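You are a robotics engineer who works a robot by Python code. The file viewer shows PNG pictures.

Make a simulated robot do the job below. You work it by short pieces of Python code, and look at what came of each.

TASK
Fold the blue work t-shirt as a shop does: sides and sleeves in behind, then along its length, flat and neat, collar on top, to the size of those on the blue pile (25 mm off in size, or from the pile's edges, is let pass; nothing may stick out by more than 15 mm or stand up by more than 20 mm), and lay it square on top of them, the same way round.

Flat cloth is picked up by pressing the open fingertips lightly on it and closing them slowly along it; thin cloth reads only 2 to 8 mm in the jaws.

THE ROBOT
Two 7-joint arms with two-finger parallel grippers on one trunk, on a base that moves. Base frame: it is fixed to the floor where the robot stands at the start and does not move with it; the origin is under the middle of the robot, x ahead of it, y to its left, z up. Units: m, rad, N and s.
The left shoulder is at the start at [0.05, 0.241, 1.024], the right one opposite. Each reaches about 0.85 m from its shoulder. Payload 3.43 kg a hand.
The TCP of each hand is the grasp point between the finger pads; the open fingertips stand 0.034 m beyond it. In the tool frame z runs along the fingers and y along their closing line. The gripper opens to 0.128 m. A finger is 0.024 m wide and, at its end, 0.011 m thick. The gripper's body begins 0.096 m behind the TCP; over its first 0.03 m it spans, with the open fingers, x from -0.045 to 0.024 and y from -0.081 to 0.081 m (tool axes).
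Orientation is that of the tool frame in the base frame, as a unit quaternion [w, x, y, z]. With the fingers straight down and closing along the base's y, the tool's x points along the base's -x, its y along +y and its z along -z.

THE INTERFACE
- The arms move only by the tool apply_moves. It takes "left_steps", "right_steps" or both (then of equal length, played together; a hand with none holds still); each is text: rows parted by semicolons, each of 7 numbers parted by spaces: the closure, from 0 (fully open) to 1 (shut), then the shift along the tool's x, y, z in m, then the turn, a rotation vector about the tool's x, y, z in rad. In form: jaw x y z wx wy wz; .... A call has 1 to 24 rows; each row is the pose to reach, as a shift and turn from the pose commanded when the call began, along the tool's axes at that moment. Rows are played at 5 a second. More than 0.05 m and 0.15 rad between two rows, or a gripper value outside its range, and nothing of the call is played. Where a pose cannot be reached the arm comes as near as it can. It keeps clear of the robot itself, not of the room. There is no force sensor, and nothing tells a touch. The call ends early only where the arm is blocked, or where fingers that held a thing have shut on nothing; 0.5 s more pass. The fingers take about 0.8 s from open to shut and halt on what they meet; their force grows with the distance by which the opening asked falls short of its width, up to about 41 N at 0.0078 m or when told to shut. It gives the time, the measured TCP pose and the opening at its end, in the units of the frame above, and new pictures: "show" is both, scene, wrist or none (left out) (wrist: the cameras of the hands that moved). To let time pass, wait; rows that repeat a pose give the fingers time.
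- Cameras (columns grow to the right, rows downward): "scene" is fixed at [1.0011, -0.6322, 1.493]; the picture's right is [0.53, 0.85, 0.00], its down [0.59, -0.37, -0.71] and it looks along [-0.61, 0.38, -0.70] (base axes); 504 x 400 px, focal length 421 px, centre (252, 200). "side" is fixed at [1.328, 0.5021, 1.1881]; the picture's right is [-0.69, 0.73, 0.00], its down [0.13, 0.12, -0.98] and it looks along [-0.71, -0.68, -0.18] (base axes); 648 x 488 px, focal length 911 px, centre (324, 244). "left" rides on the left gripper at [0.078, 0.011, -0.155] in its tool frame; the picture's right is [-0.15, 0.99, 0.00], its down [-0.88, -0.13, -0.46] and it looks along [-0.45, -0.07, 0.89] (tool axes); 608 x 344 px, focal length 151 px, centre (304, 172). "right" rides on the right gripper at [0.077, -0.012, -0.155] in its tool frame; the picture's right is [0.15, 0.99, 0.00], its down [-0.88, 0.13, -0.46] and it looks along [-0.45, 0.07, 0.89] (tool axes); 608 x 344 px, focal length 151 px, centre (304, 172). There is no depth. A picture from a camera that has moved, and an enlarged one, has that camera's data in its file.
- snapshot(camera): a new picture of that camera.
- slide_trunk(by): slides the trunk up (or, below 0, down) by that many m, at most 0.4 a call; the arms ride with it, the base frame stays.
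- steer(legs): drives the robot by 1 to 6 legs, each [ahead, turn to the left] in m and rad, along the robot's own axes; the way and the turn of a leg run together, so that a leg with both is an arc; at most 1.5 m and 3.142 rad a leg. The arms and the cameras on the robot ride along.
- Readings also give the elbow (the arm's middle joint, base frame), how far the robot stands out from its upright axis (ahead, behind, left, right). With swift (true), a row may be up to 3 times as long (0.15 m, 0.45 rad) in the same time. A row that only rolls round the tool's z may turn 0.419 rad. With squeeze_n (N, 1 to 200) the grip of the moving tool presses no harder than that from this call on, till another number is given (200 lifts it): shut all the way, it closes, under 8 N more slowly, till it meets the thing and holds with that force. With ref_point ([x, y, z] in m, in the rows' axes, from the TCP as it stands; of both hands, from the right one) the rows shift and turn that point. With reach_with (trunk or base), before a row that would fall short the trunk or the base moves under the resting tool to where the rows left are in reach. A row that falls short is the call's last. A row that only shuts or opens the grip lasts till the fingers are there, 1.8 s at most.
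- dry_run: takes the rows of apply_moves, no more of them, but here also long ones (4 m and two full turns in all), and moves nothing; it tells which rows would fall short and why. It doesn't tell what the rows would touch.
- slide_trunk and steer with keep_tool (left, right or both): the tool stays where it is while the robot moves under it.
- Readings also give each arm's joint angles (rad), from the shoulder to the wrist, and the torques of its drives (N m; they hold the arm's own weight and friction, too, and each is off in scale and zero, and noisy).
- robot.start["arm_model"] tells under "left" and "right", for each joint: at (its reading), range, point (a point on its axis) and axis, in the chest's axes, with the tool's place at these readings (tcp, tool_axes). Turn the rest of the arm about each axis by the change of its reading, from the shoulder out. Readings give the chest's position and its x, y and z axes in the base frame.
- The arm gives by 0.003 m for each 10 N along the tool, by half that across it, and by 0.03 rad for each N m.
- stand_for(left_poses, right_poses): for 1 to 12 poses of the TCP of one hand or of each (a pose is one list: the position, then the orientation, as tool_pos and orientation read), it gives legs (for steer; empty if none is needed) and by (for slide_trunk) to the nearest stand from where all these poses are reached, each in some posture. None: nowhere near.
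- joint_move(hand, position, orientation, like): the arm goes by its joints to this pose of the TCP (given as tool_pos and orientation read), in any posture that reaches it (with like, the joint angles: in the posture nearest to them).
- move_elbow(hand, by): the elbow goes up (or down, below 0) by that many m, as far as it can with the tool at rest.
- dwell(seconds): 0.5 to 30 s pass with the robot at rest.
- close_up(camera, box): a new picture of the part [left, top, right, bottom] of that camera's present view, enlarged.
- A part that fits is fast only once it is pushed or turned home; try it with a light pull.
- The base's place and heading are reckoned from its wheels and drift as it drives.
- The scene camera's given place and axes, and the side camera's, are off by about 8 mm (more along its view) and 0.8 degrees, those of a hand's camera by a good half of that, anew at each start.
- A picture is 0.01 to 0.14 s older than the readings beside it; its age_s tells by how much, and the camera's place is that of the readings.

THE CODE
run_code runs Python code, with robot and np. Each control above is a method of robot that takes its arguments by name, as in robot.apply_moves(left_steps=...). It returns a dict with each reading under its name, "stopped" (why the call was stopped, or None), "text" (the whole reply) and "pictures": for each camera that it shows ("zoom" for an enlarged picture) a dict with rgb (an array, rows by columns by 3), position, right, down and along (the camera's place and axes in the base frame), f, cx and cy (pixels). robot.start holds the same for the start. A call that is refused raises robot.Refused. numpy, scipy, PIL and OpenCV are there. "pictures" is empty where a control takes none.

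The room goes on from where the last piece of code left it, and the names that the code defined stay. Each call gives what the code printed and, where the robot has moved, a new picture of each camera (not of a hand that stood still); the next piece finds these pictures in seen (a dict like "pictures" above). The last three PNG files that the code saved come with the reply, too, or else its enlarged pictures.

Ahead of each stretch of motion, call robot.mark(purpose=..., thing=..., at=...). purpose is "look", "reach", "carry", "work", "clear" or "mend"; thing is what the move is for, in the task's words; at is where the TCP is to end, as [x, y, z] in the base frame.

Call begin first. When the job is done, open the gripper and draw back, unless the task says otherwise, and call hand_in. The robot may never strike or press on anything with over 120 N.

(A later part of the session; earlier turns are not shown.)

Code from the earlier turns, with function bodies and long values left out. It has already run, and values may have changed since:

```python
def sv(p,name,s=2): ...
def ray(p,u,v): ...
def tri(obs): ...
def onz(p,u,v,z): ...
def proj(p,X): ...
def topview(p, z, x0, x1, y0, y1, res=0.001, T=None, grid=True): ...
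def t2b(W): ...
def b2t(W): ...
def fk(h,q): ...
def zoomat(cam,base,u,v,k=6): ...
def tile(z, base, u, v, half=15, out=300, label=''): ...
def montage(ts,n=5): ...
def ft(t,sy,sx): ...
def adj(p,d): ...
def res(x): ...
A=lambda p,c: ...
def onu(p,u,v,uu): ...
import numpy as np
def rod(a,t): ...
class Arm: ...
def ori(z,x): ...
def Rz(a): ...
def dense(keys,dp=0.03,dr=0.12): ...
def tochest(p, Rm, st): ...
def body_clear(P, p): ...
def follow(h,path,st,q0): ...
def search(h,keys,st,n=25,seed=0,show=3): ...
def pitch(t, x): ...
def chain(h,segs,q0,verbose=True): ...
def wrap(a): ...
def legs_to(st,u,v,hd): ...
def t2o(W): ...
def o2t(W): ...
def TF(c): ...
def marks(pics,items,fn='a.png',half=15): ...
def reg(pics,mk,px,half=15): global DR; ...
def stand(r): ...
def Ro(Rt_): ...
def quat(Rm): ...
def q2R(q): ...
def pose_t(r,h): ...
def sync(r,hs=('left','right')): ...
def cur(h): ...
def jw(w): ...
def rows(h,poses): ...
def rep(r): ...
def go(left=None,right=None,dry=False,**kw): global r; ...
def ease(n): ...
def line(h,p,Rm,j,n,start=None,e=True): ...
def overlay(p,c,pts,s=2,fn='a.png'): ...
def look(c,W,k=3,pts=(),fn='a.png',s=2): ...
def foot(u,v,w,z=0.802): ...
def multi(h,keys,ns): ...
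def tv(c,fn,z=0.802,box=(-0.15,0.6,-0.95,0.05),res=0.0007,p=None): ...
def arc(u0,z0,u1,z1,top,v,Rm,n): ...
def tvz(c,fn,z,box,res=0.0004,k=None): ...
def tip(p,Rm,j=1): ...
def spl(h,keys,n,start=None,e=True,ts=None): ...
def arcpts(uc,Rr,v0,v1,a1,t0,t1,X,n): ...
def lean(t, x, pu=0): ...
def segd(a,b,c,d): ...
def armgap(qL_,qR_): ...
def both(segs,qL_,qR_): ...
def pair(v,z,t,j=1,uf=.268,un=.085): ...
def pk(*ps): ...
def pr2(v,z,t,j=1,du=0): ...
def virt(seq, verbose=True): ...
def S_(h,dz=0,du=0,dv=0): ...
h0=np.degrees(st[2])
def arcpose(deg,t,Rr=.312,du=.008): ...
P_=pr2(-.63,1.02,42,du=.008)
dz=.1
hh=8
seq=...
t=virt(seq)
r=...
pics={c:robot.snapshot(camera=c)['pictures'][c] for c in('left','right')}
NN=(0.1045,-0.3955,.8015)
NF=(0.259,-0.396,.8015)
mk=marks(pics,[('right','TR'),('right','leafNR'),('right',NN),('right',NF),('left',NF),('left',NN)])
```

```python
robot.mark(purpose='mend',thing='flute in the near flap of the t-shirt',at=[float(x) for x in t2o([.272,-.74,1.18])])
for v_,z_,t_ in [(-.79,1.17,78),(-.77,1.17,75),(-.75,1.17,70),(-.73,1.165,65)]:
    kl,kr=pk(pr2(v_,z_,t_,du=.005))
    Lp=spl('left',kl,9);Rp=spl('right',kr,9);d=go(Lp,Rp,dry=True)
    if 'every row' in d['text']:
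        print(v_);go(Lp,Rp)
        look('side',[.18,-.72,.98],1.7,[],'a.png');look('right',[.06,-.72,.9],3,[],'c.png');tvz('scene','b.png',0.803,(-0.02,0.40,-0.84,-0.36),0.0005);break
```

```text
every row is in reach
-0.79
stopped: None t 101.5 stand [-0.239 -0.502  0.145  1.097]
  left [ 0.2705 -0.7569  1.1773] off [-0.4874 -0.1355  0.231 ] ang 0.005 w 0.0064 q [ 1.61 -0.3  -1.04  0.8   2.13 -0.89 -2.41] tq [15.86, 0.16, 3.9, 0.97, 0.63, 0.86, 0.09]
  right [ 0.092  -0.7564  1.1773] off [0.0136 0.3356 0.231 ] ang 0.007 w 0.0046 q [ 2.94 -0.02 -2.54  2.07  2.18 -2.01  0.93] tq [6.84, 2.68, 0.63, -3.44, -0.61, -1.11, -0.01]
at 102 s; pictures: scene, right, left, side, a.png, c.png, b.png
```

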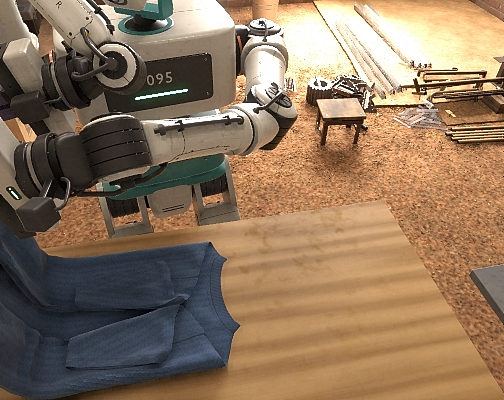

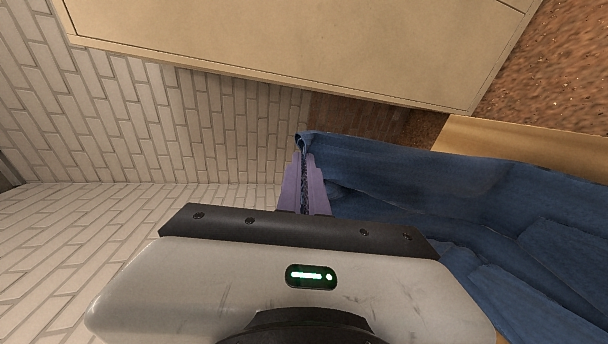

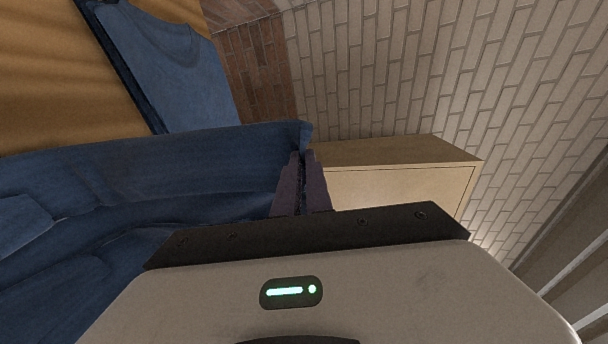

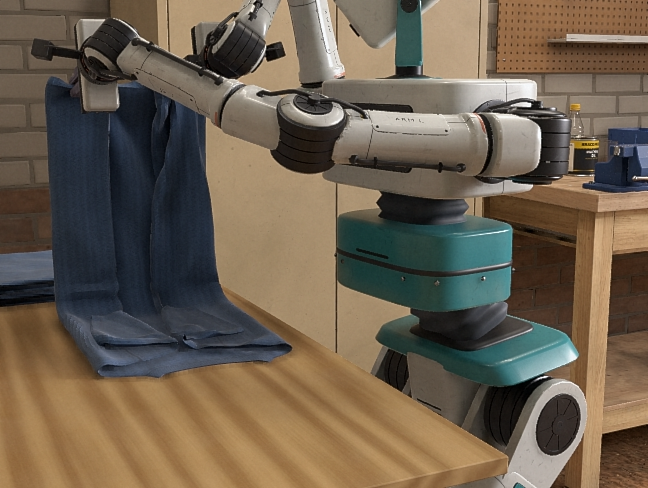

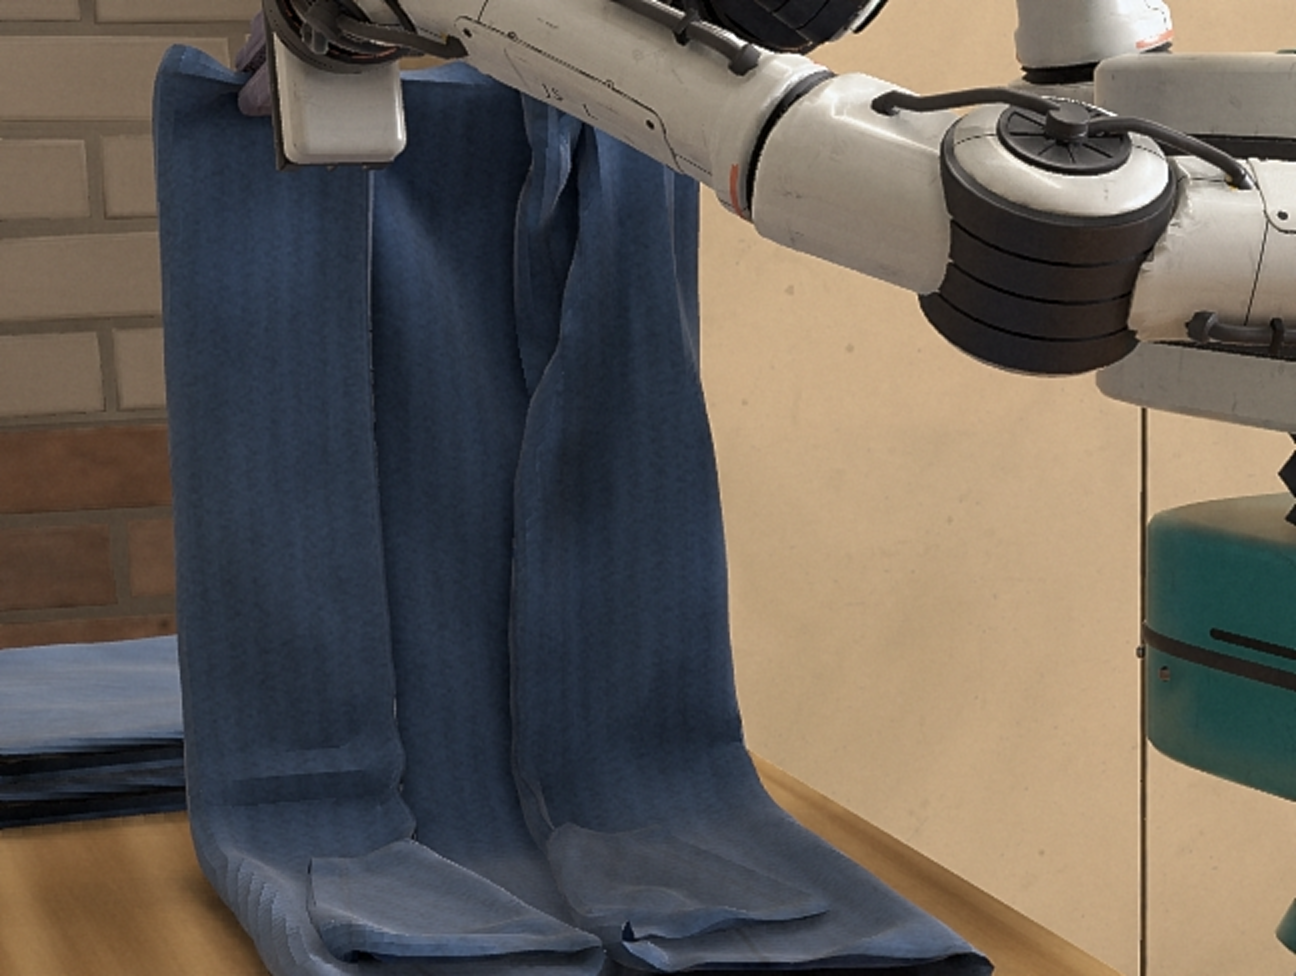

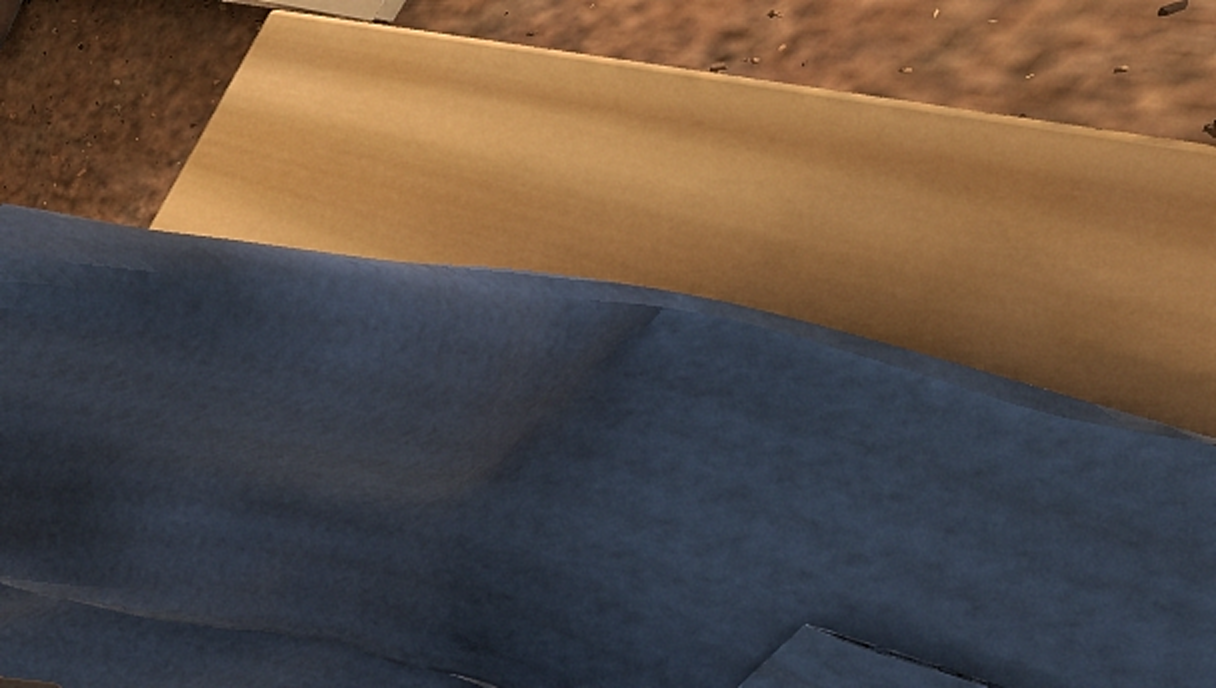

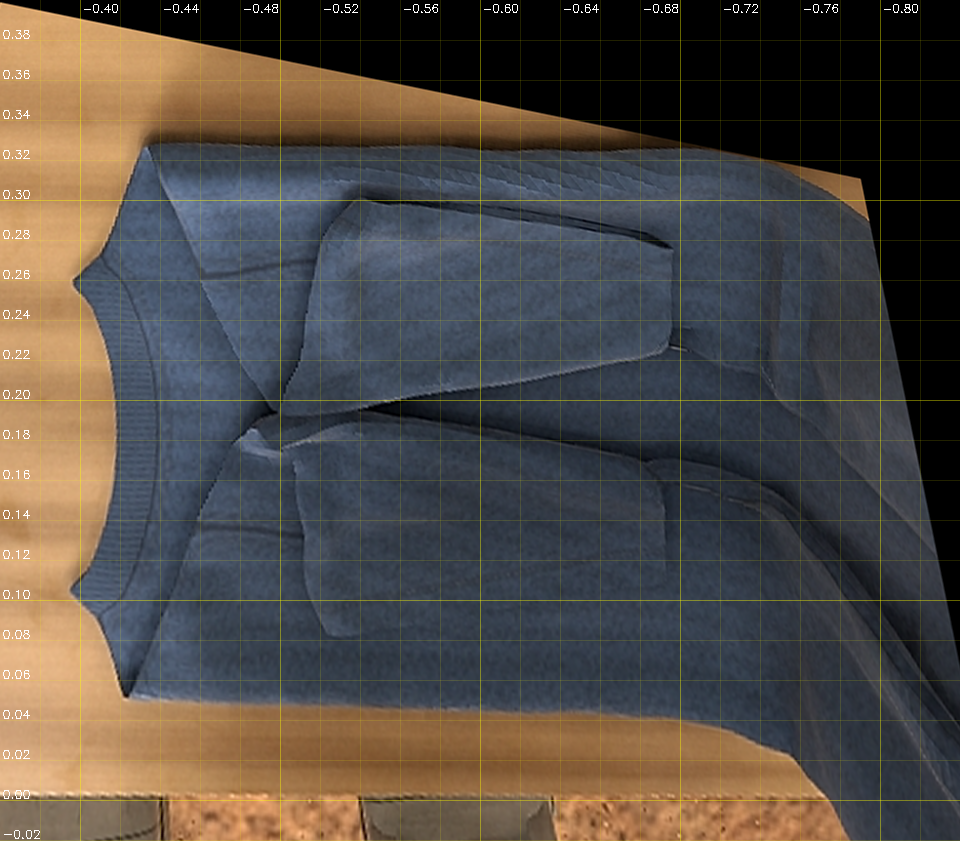

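```python
robot.mark(purpose='work',thing='fold the t-shirt along its length',at=[float(x) for x in t2o([.276,-.47,1.0])])
kl,kr=pk(arcpose(86,62,.334,.005),arcpose(72,48,.324,.006),arcpose(52,38,.317,.008),arcpose(32,31,.314,.01))
Lp=spl('left',kl,18);Rp=spl('right',kr,18);d=go(Lp,Rp,dry=True)
if 'every row' in d['text']:
    go(Lp,Rp)
    look('side',[.18,-.58,.9],1.9,[],'a.png');look('right',[.06,-.6,.86],2.5,[],'c.png');tvz('scene','b.png',0.812,(-0.02,0.40,-0.84,-0.36),0.0005)
```

```text
every row is in reach
stopped: None t 106.2 stand [-0.239 -0.502  0.145  1.097]
  left [ 0.2763 -0.4614  1.0135] off [ 0.2742 -0.1552 -0.0383] ang 0.004 w 0.0062 q [ 1.7   0.29 -1.39  1.23  1.98 -1.42 -2.31] tq [17.14, -0.31, 4.91, -1.74, 0.32, 0.4, 0.11]
  right [ 0.0965 -0.4605  1.0137] off [-0.5389  0.667   0.1617] ang 0.003 w 0.0046 q [ 2.38 -0.21 -2.02  1.45  2.43 -1.74  1.44] tq [11.23, 6.2, 3.16, -3.14, -0.18, -0.56, -0.02]
at 107 s; pictures: scene, right, left, side, a.png, c.png, b.png
```

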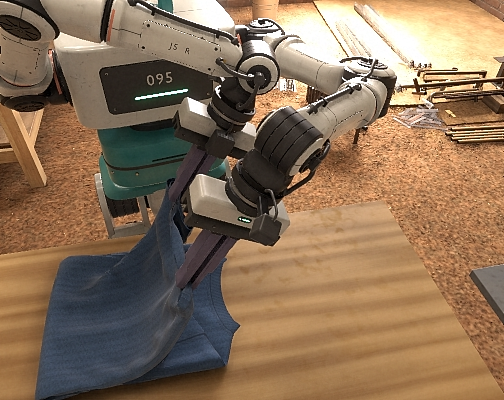

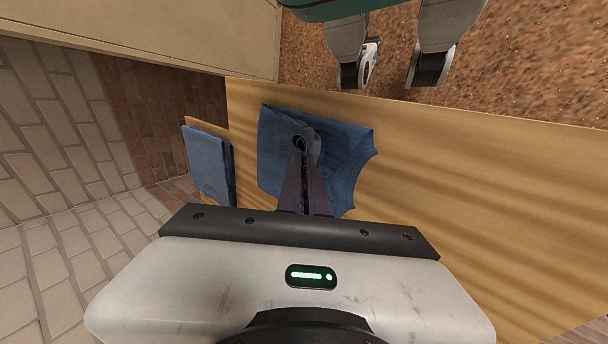

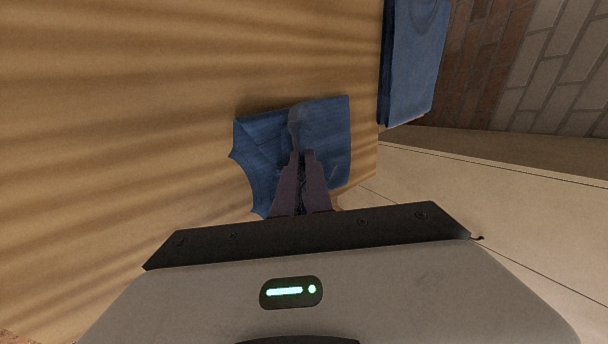

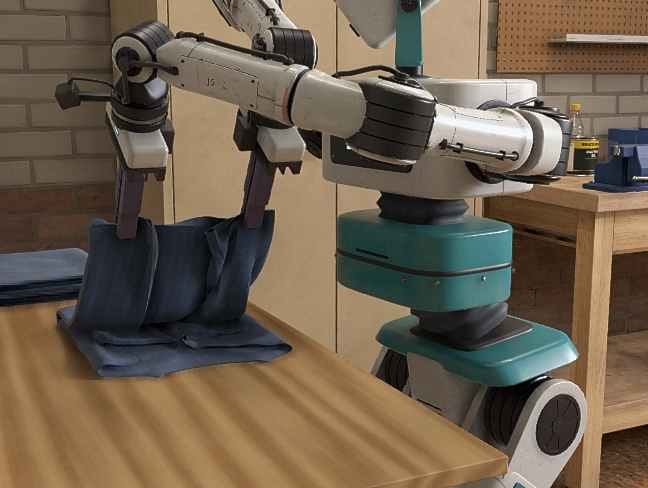

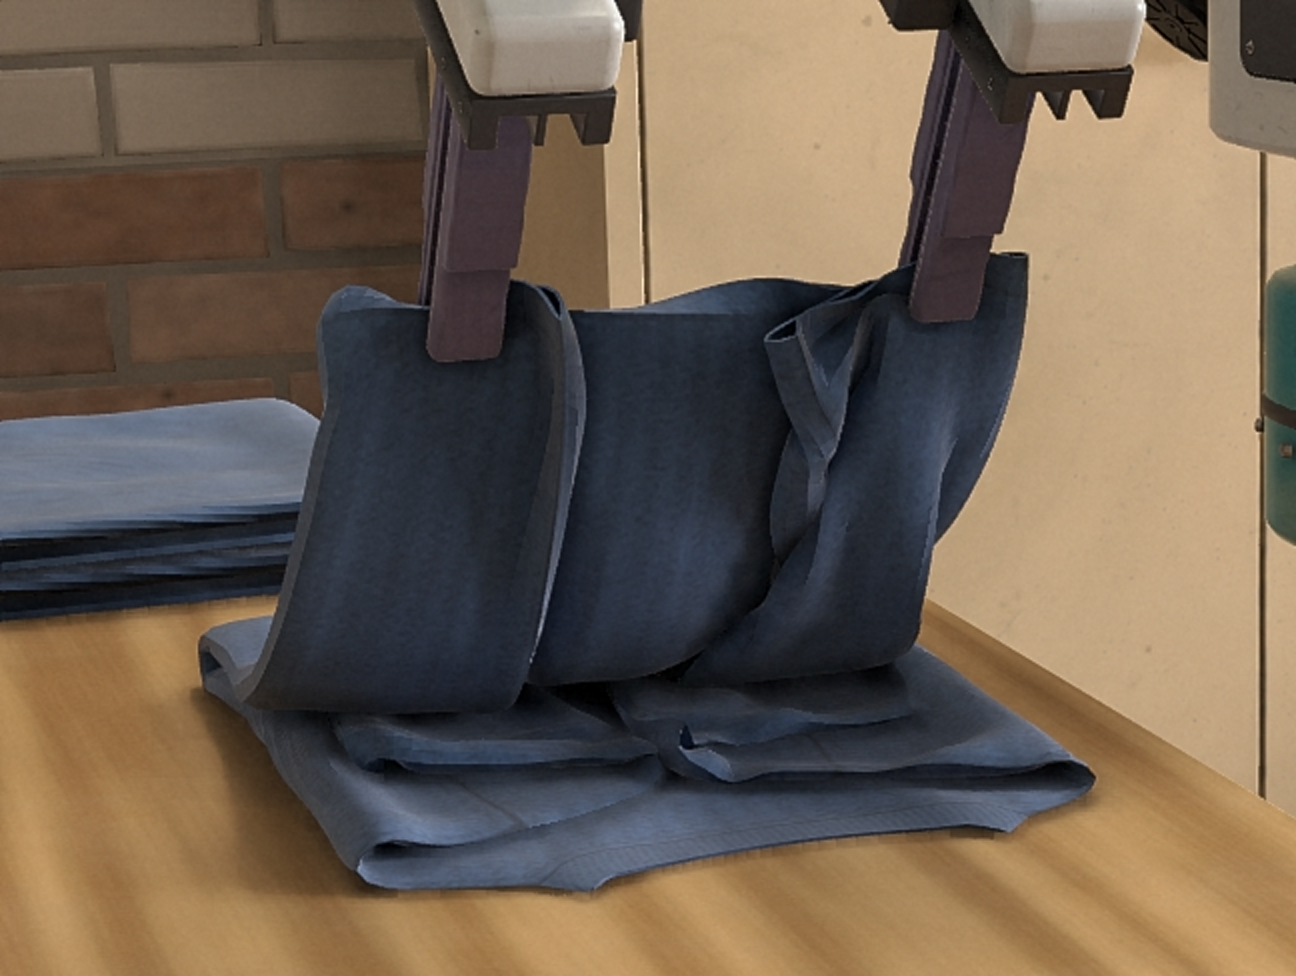

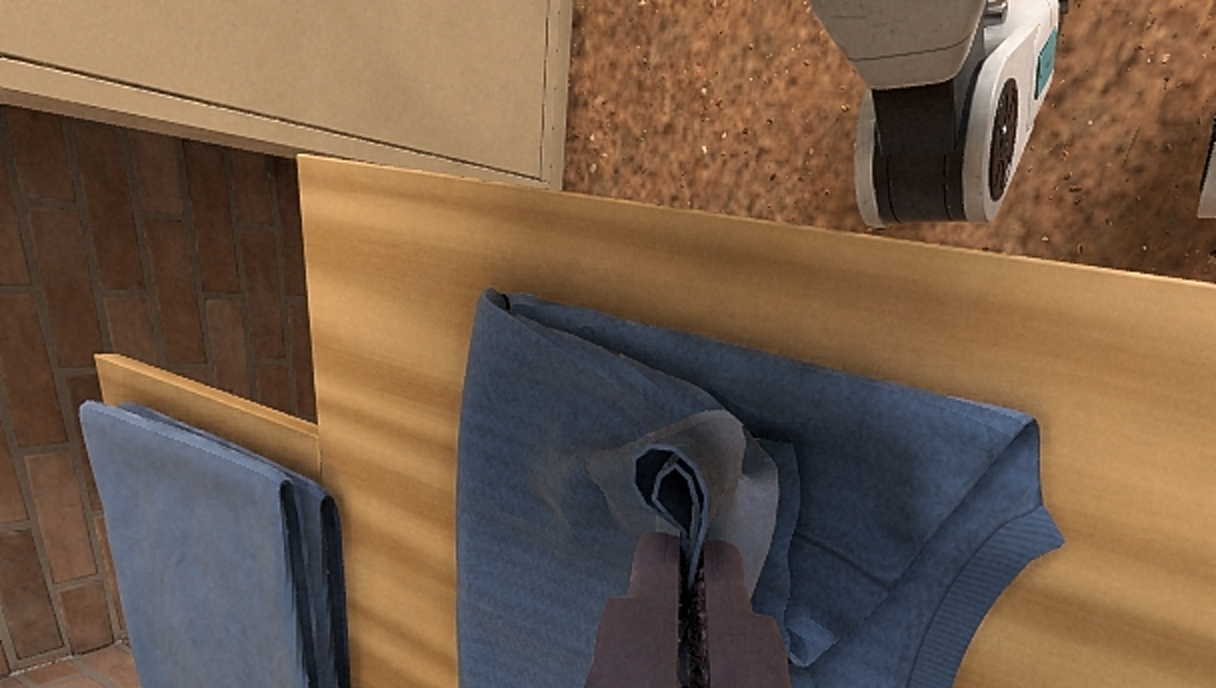

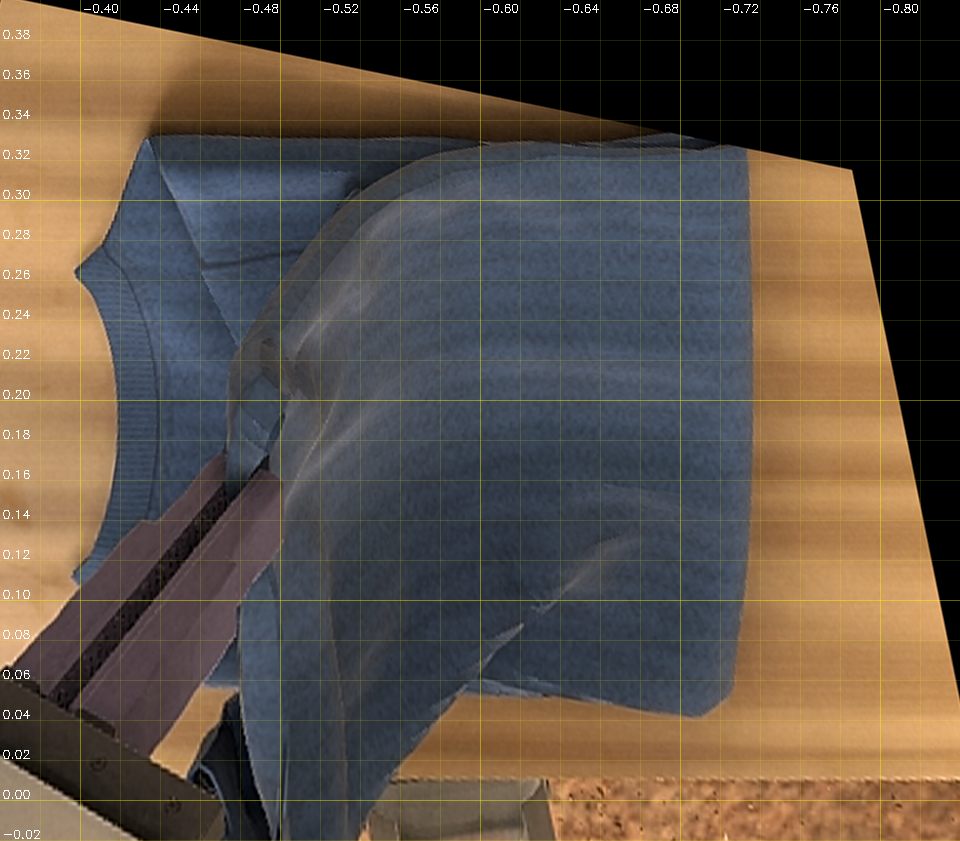

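```python
robot.mark(purpose='work',thing='fold the t-shirt along its length',at=[float(x) for x in t2o([.278,-.405,.868])])
kl,kr=pk(pr2(-.452,.915,29,du=.011),pr2(-.424,.842,28,du=.012))
Lp=spl('left',kl,9);Rp=spl('right',kr,9);d=go(Lp,Rp,dry=True)
if 'every row' in d['text']:
    go(Lp,Rp)
    look('side',[.18,-.55,.84],2.2,[],'a.png');look('right',[.08,-.55,.82],2,[],'c.png');tvz('scene','b.png',0.818,(-0.02,0.40,-0.84,-0.32),0.0005)
```

```text
every row is in reach
stopped: None t 108.8 stand [-0.239 -0.502  0.145  1.097]
  left [ 0.2775 -0.4083  0.8718] off [-0.5246 -0.2396 -0.2202] ang 0.004 w 0.0062 q [ 1.48  0.43 -1.49  1.33  1.85 -1.26 -2.44] tq [17.32, -0.39, 5.28, -0.57, 0.31, 0.3, 0.04]
  right [ 0.0987 -0.4076  0.8721] off [-0.318   0.4395  0.0798] ang 0.005 w 0.0046 q [ 1.84 -0.3  -1.9   1.33  1.98 -1.74  1.66] tq [12.51, 2.94, 4.93, -1.38, -0.09, -0.66, 0.01]
at 109 s; pictures: scene, right, left, side, a.png, c.png, b.png
```

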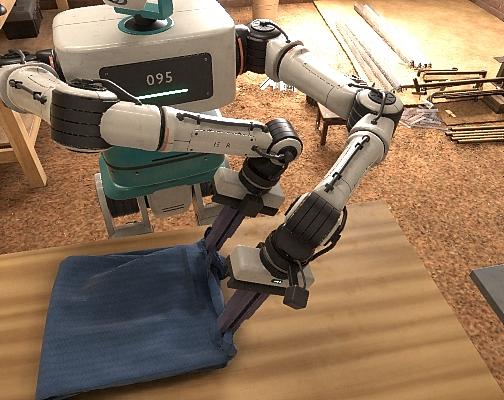

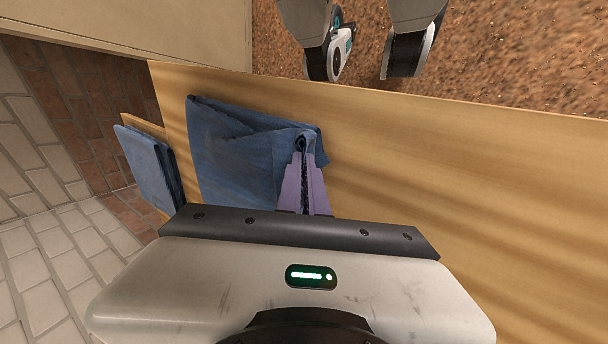

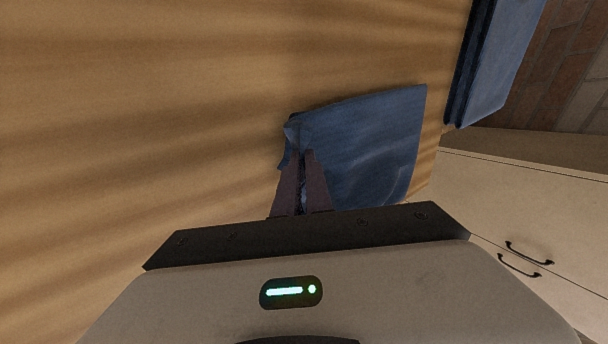

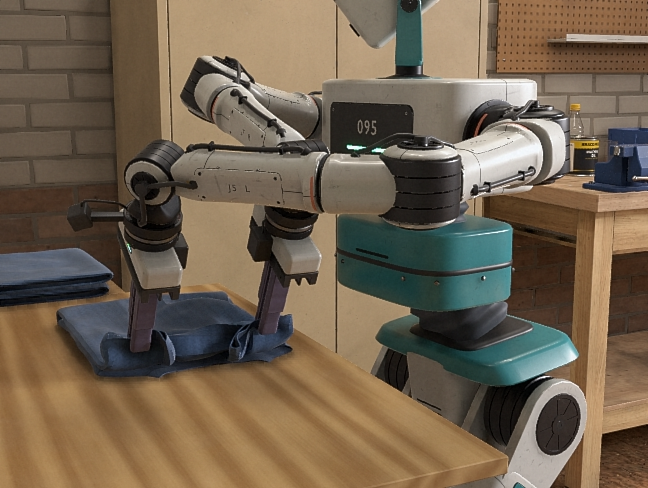

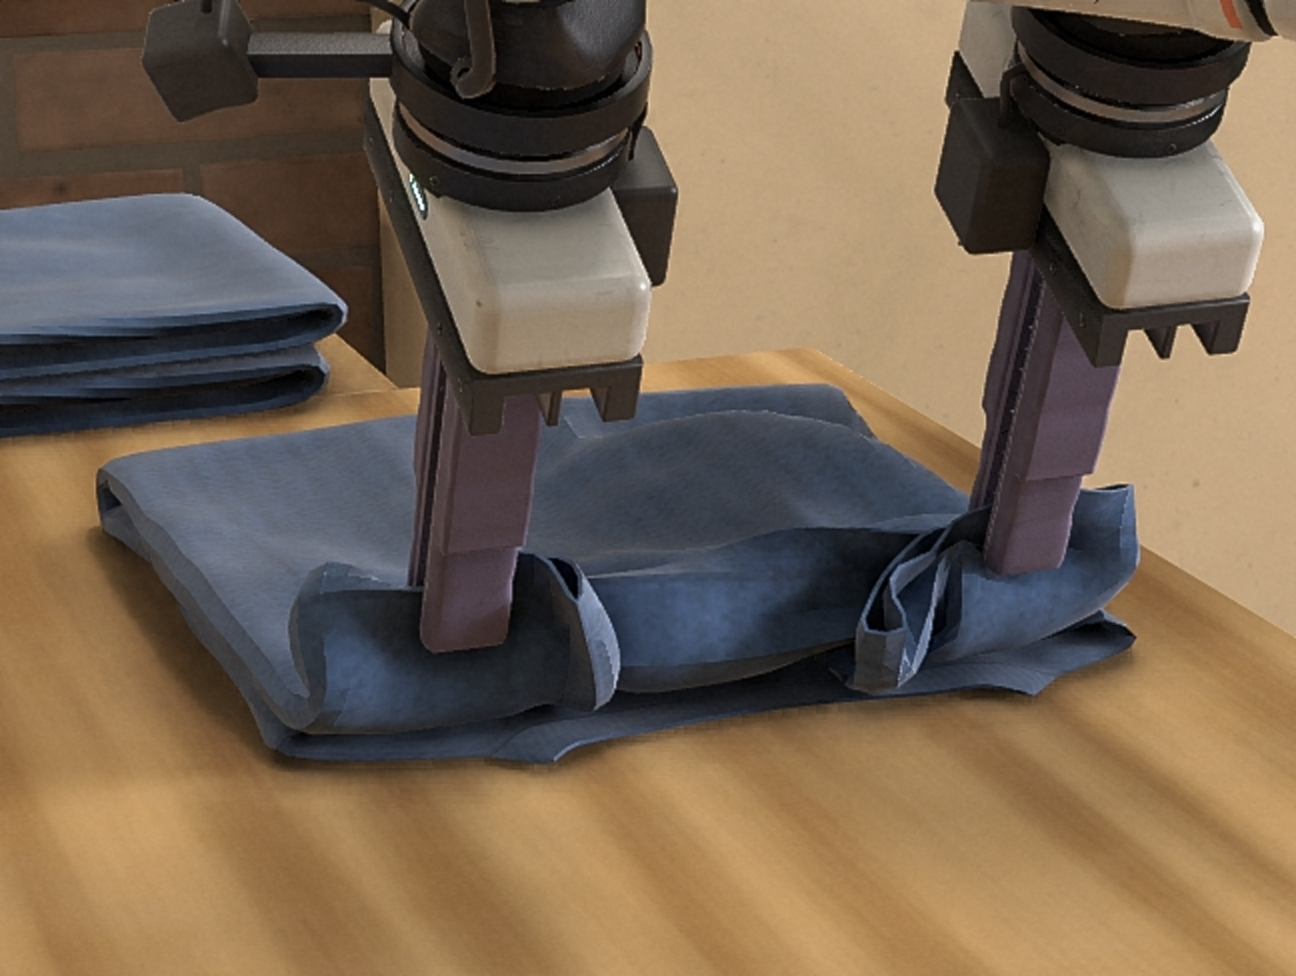

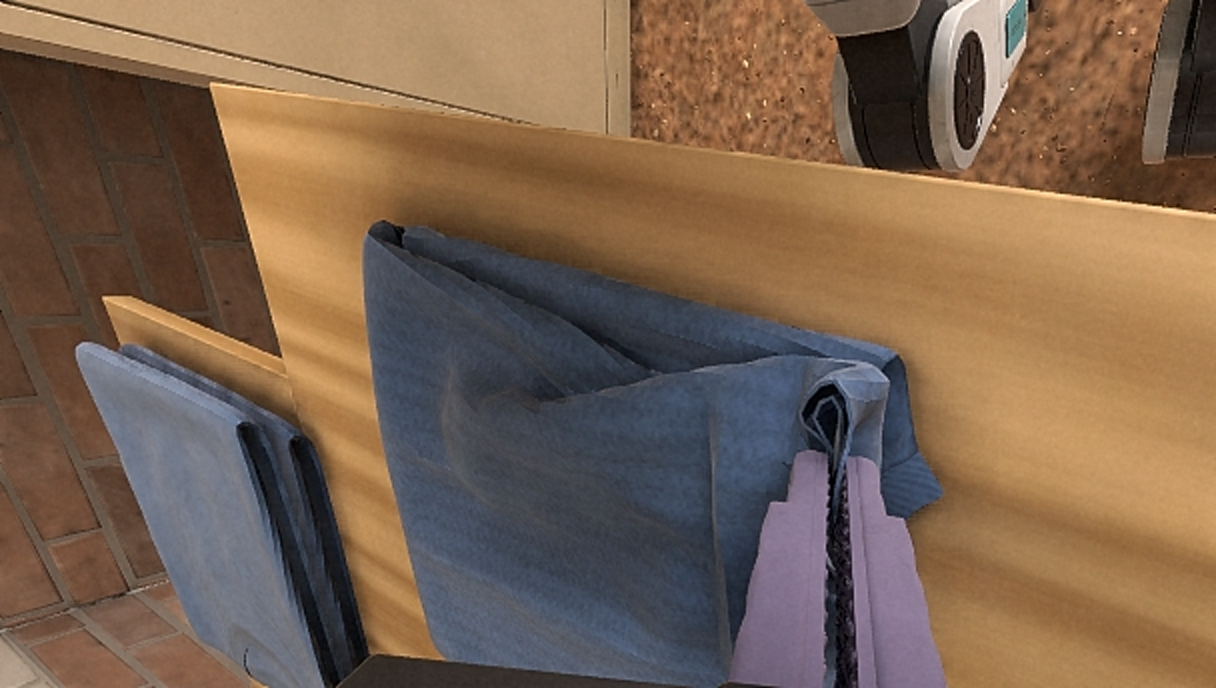

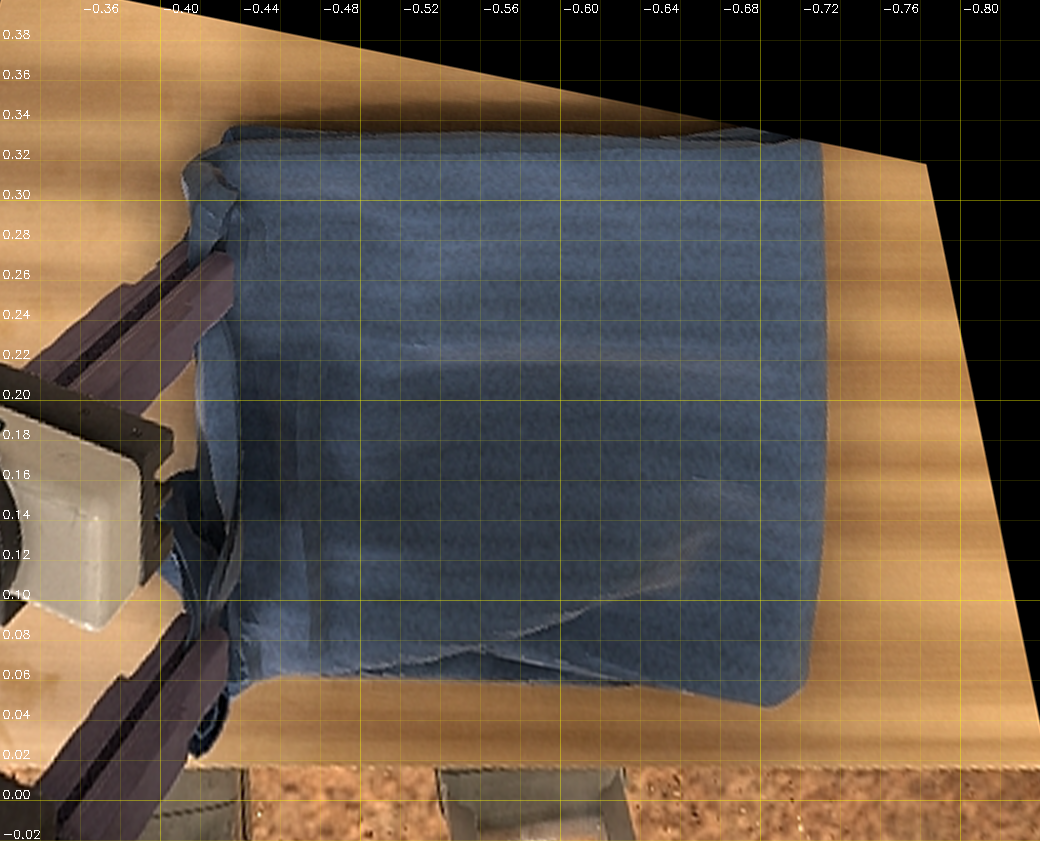

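```python
robot.mark(purpose='mend',thing='length fold of the t-shirt, too far in',at=[float(x) for x in t2o([.271,-.765,1.15])])
kl,kr=pk(pr2(-.49,.975,34,du=.01),pr2(-.58,1.085,46,du=.008),pr2(-.71,1.16,66,du=.006),pr2(-.79,1.165,78,du=.005))
Lp=spl('left',kl,18);Rp=spl('right',kr,18)
k2l,k2r=pk(pr2(-.797,1.132,78,du=.005))
Lp+=spl('left',k2l,3,start=Lp[-1]);Rp+=spl('right',k2r,3,start=Rp[-1])
d=go(Lp,Rp,dry=True)
if 'every row' in d['text']:
    go(Lp,Rp)
    look('side',[.18,-.72,.96],1.7,[],'a.png');look('right',[.06,-.76,.95],1.8,[],'c.png');tvz('scene','b.png',0.803,(-0.02,0.40,-0.84,-0.36),0.0005)
```

```text
every row is in reach
stopped: None t 113.5 stand [-0.239 -0.502  0.145  1.097]
  left [ 0.271  -0.7635  1.1393] off [0.0401 0.2093 0.231 ] ang 0.004 w 0.0045 q [ 1.53 -0.3  -1.07  0.83  2.1  -0.86 -2.45] tq [16.29, -1.24, 3.88, 0.77, 0.65, 0.73, 0.1]
  right [ 0.0919 -0.7632  1.1389] off [-0.1481  0.5221 -0.169 ] ang 0.003 w 0.0046 q [ 2.87 -0.04 -2.56  2.13  2.2  -1.94  1.05] tq [7.01, 2.45, 0.1, -3.21, -0.57, -1.1, -0.1]
at 114 s; pictures: scene, right, left, side, a.png, c.png, b.png
```

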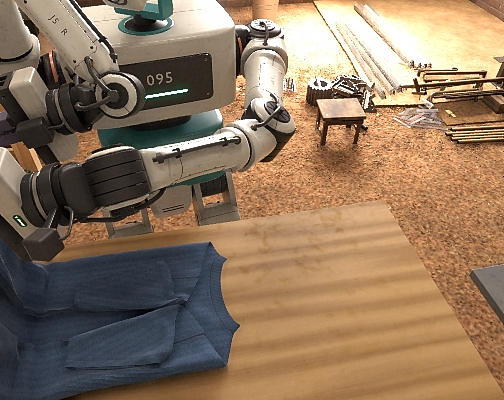

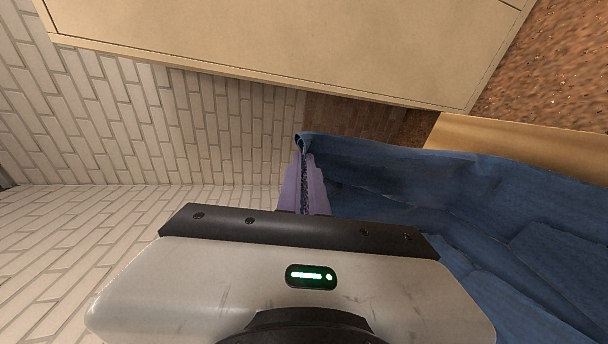

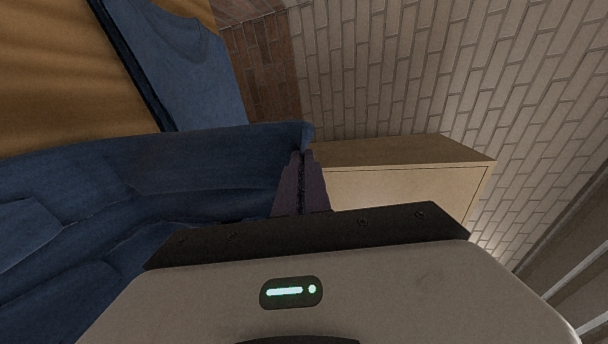

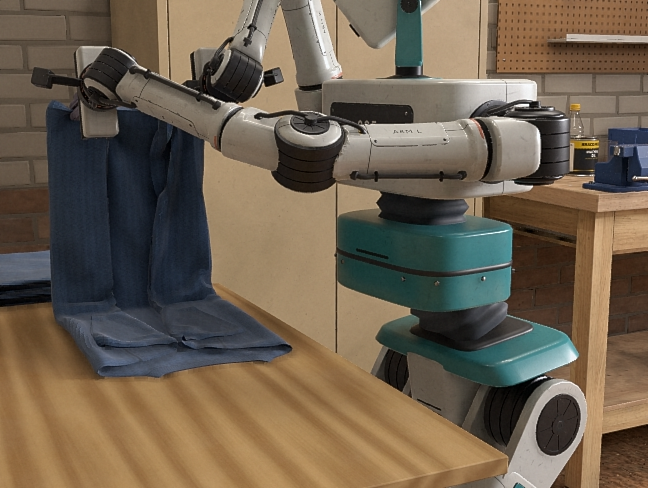

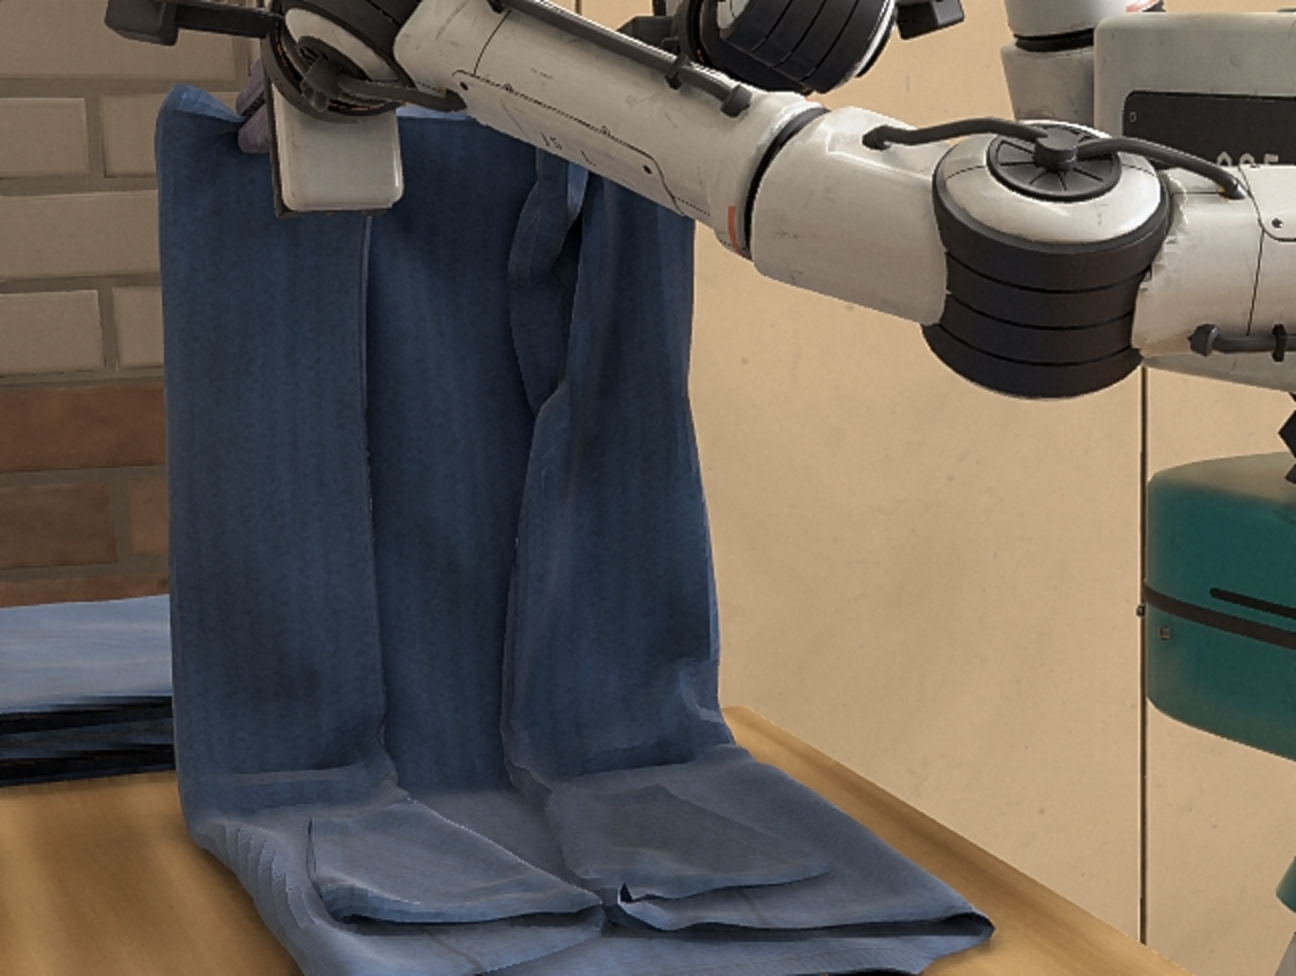

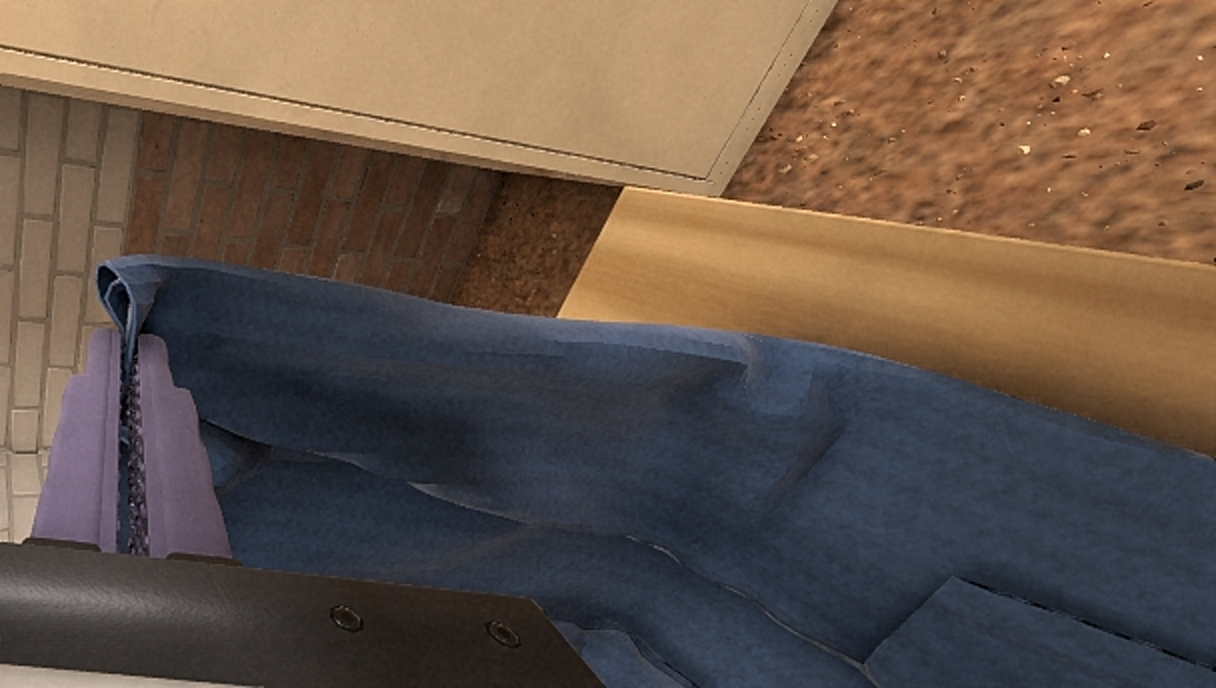

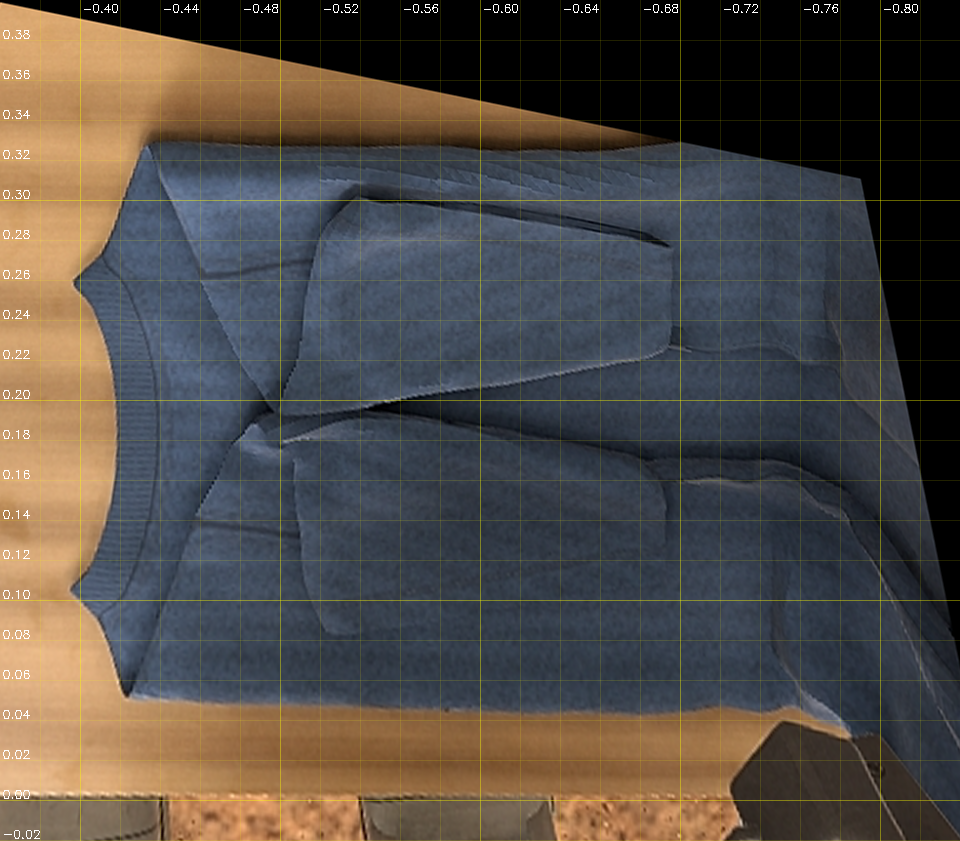

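```python
look('left',[.28,-.79,1.13],3.5,[],'a.png');look('right',[.08,-.79,1.12],3.5,[],'b.png');look('side',[.18,-.79,1.08],3.2,[],'c.png');
```

```text
at 114 s; pictures: a.png, b.png, c.png
```

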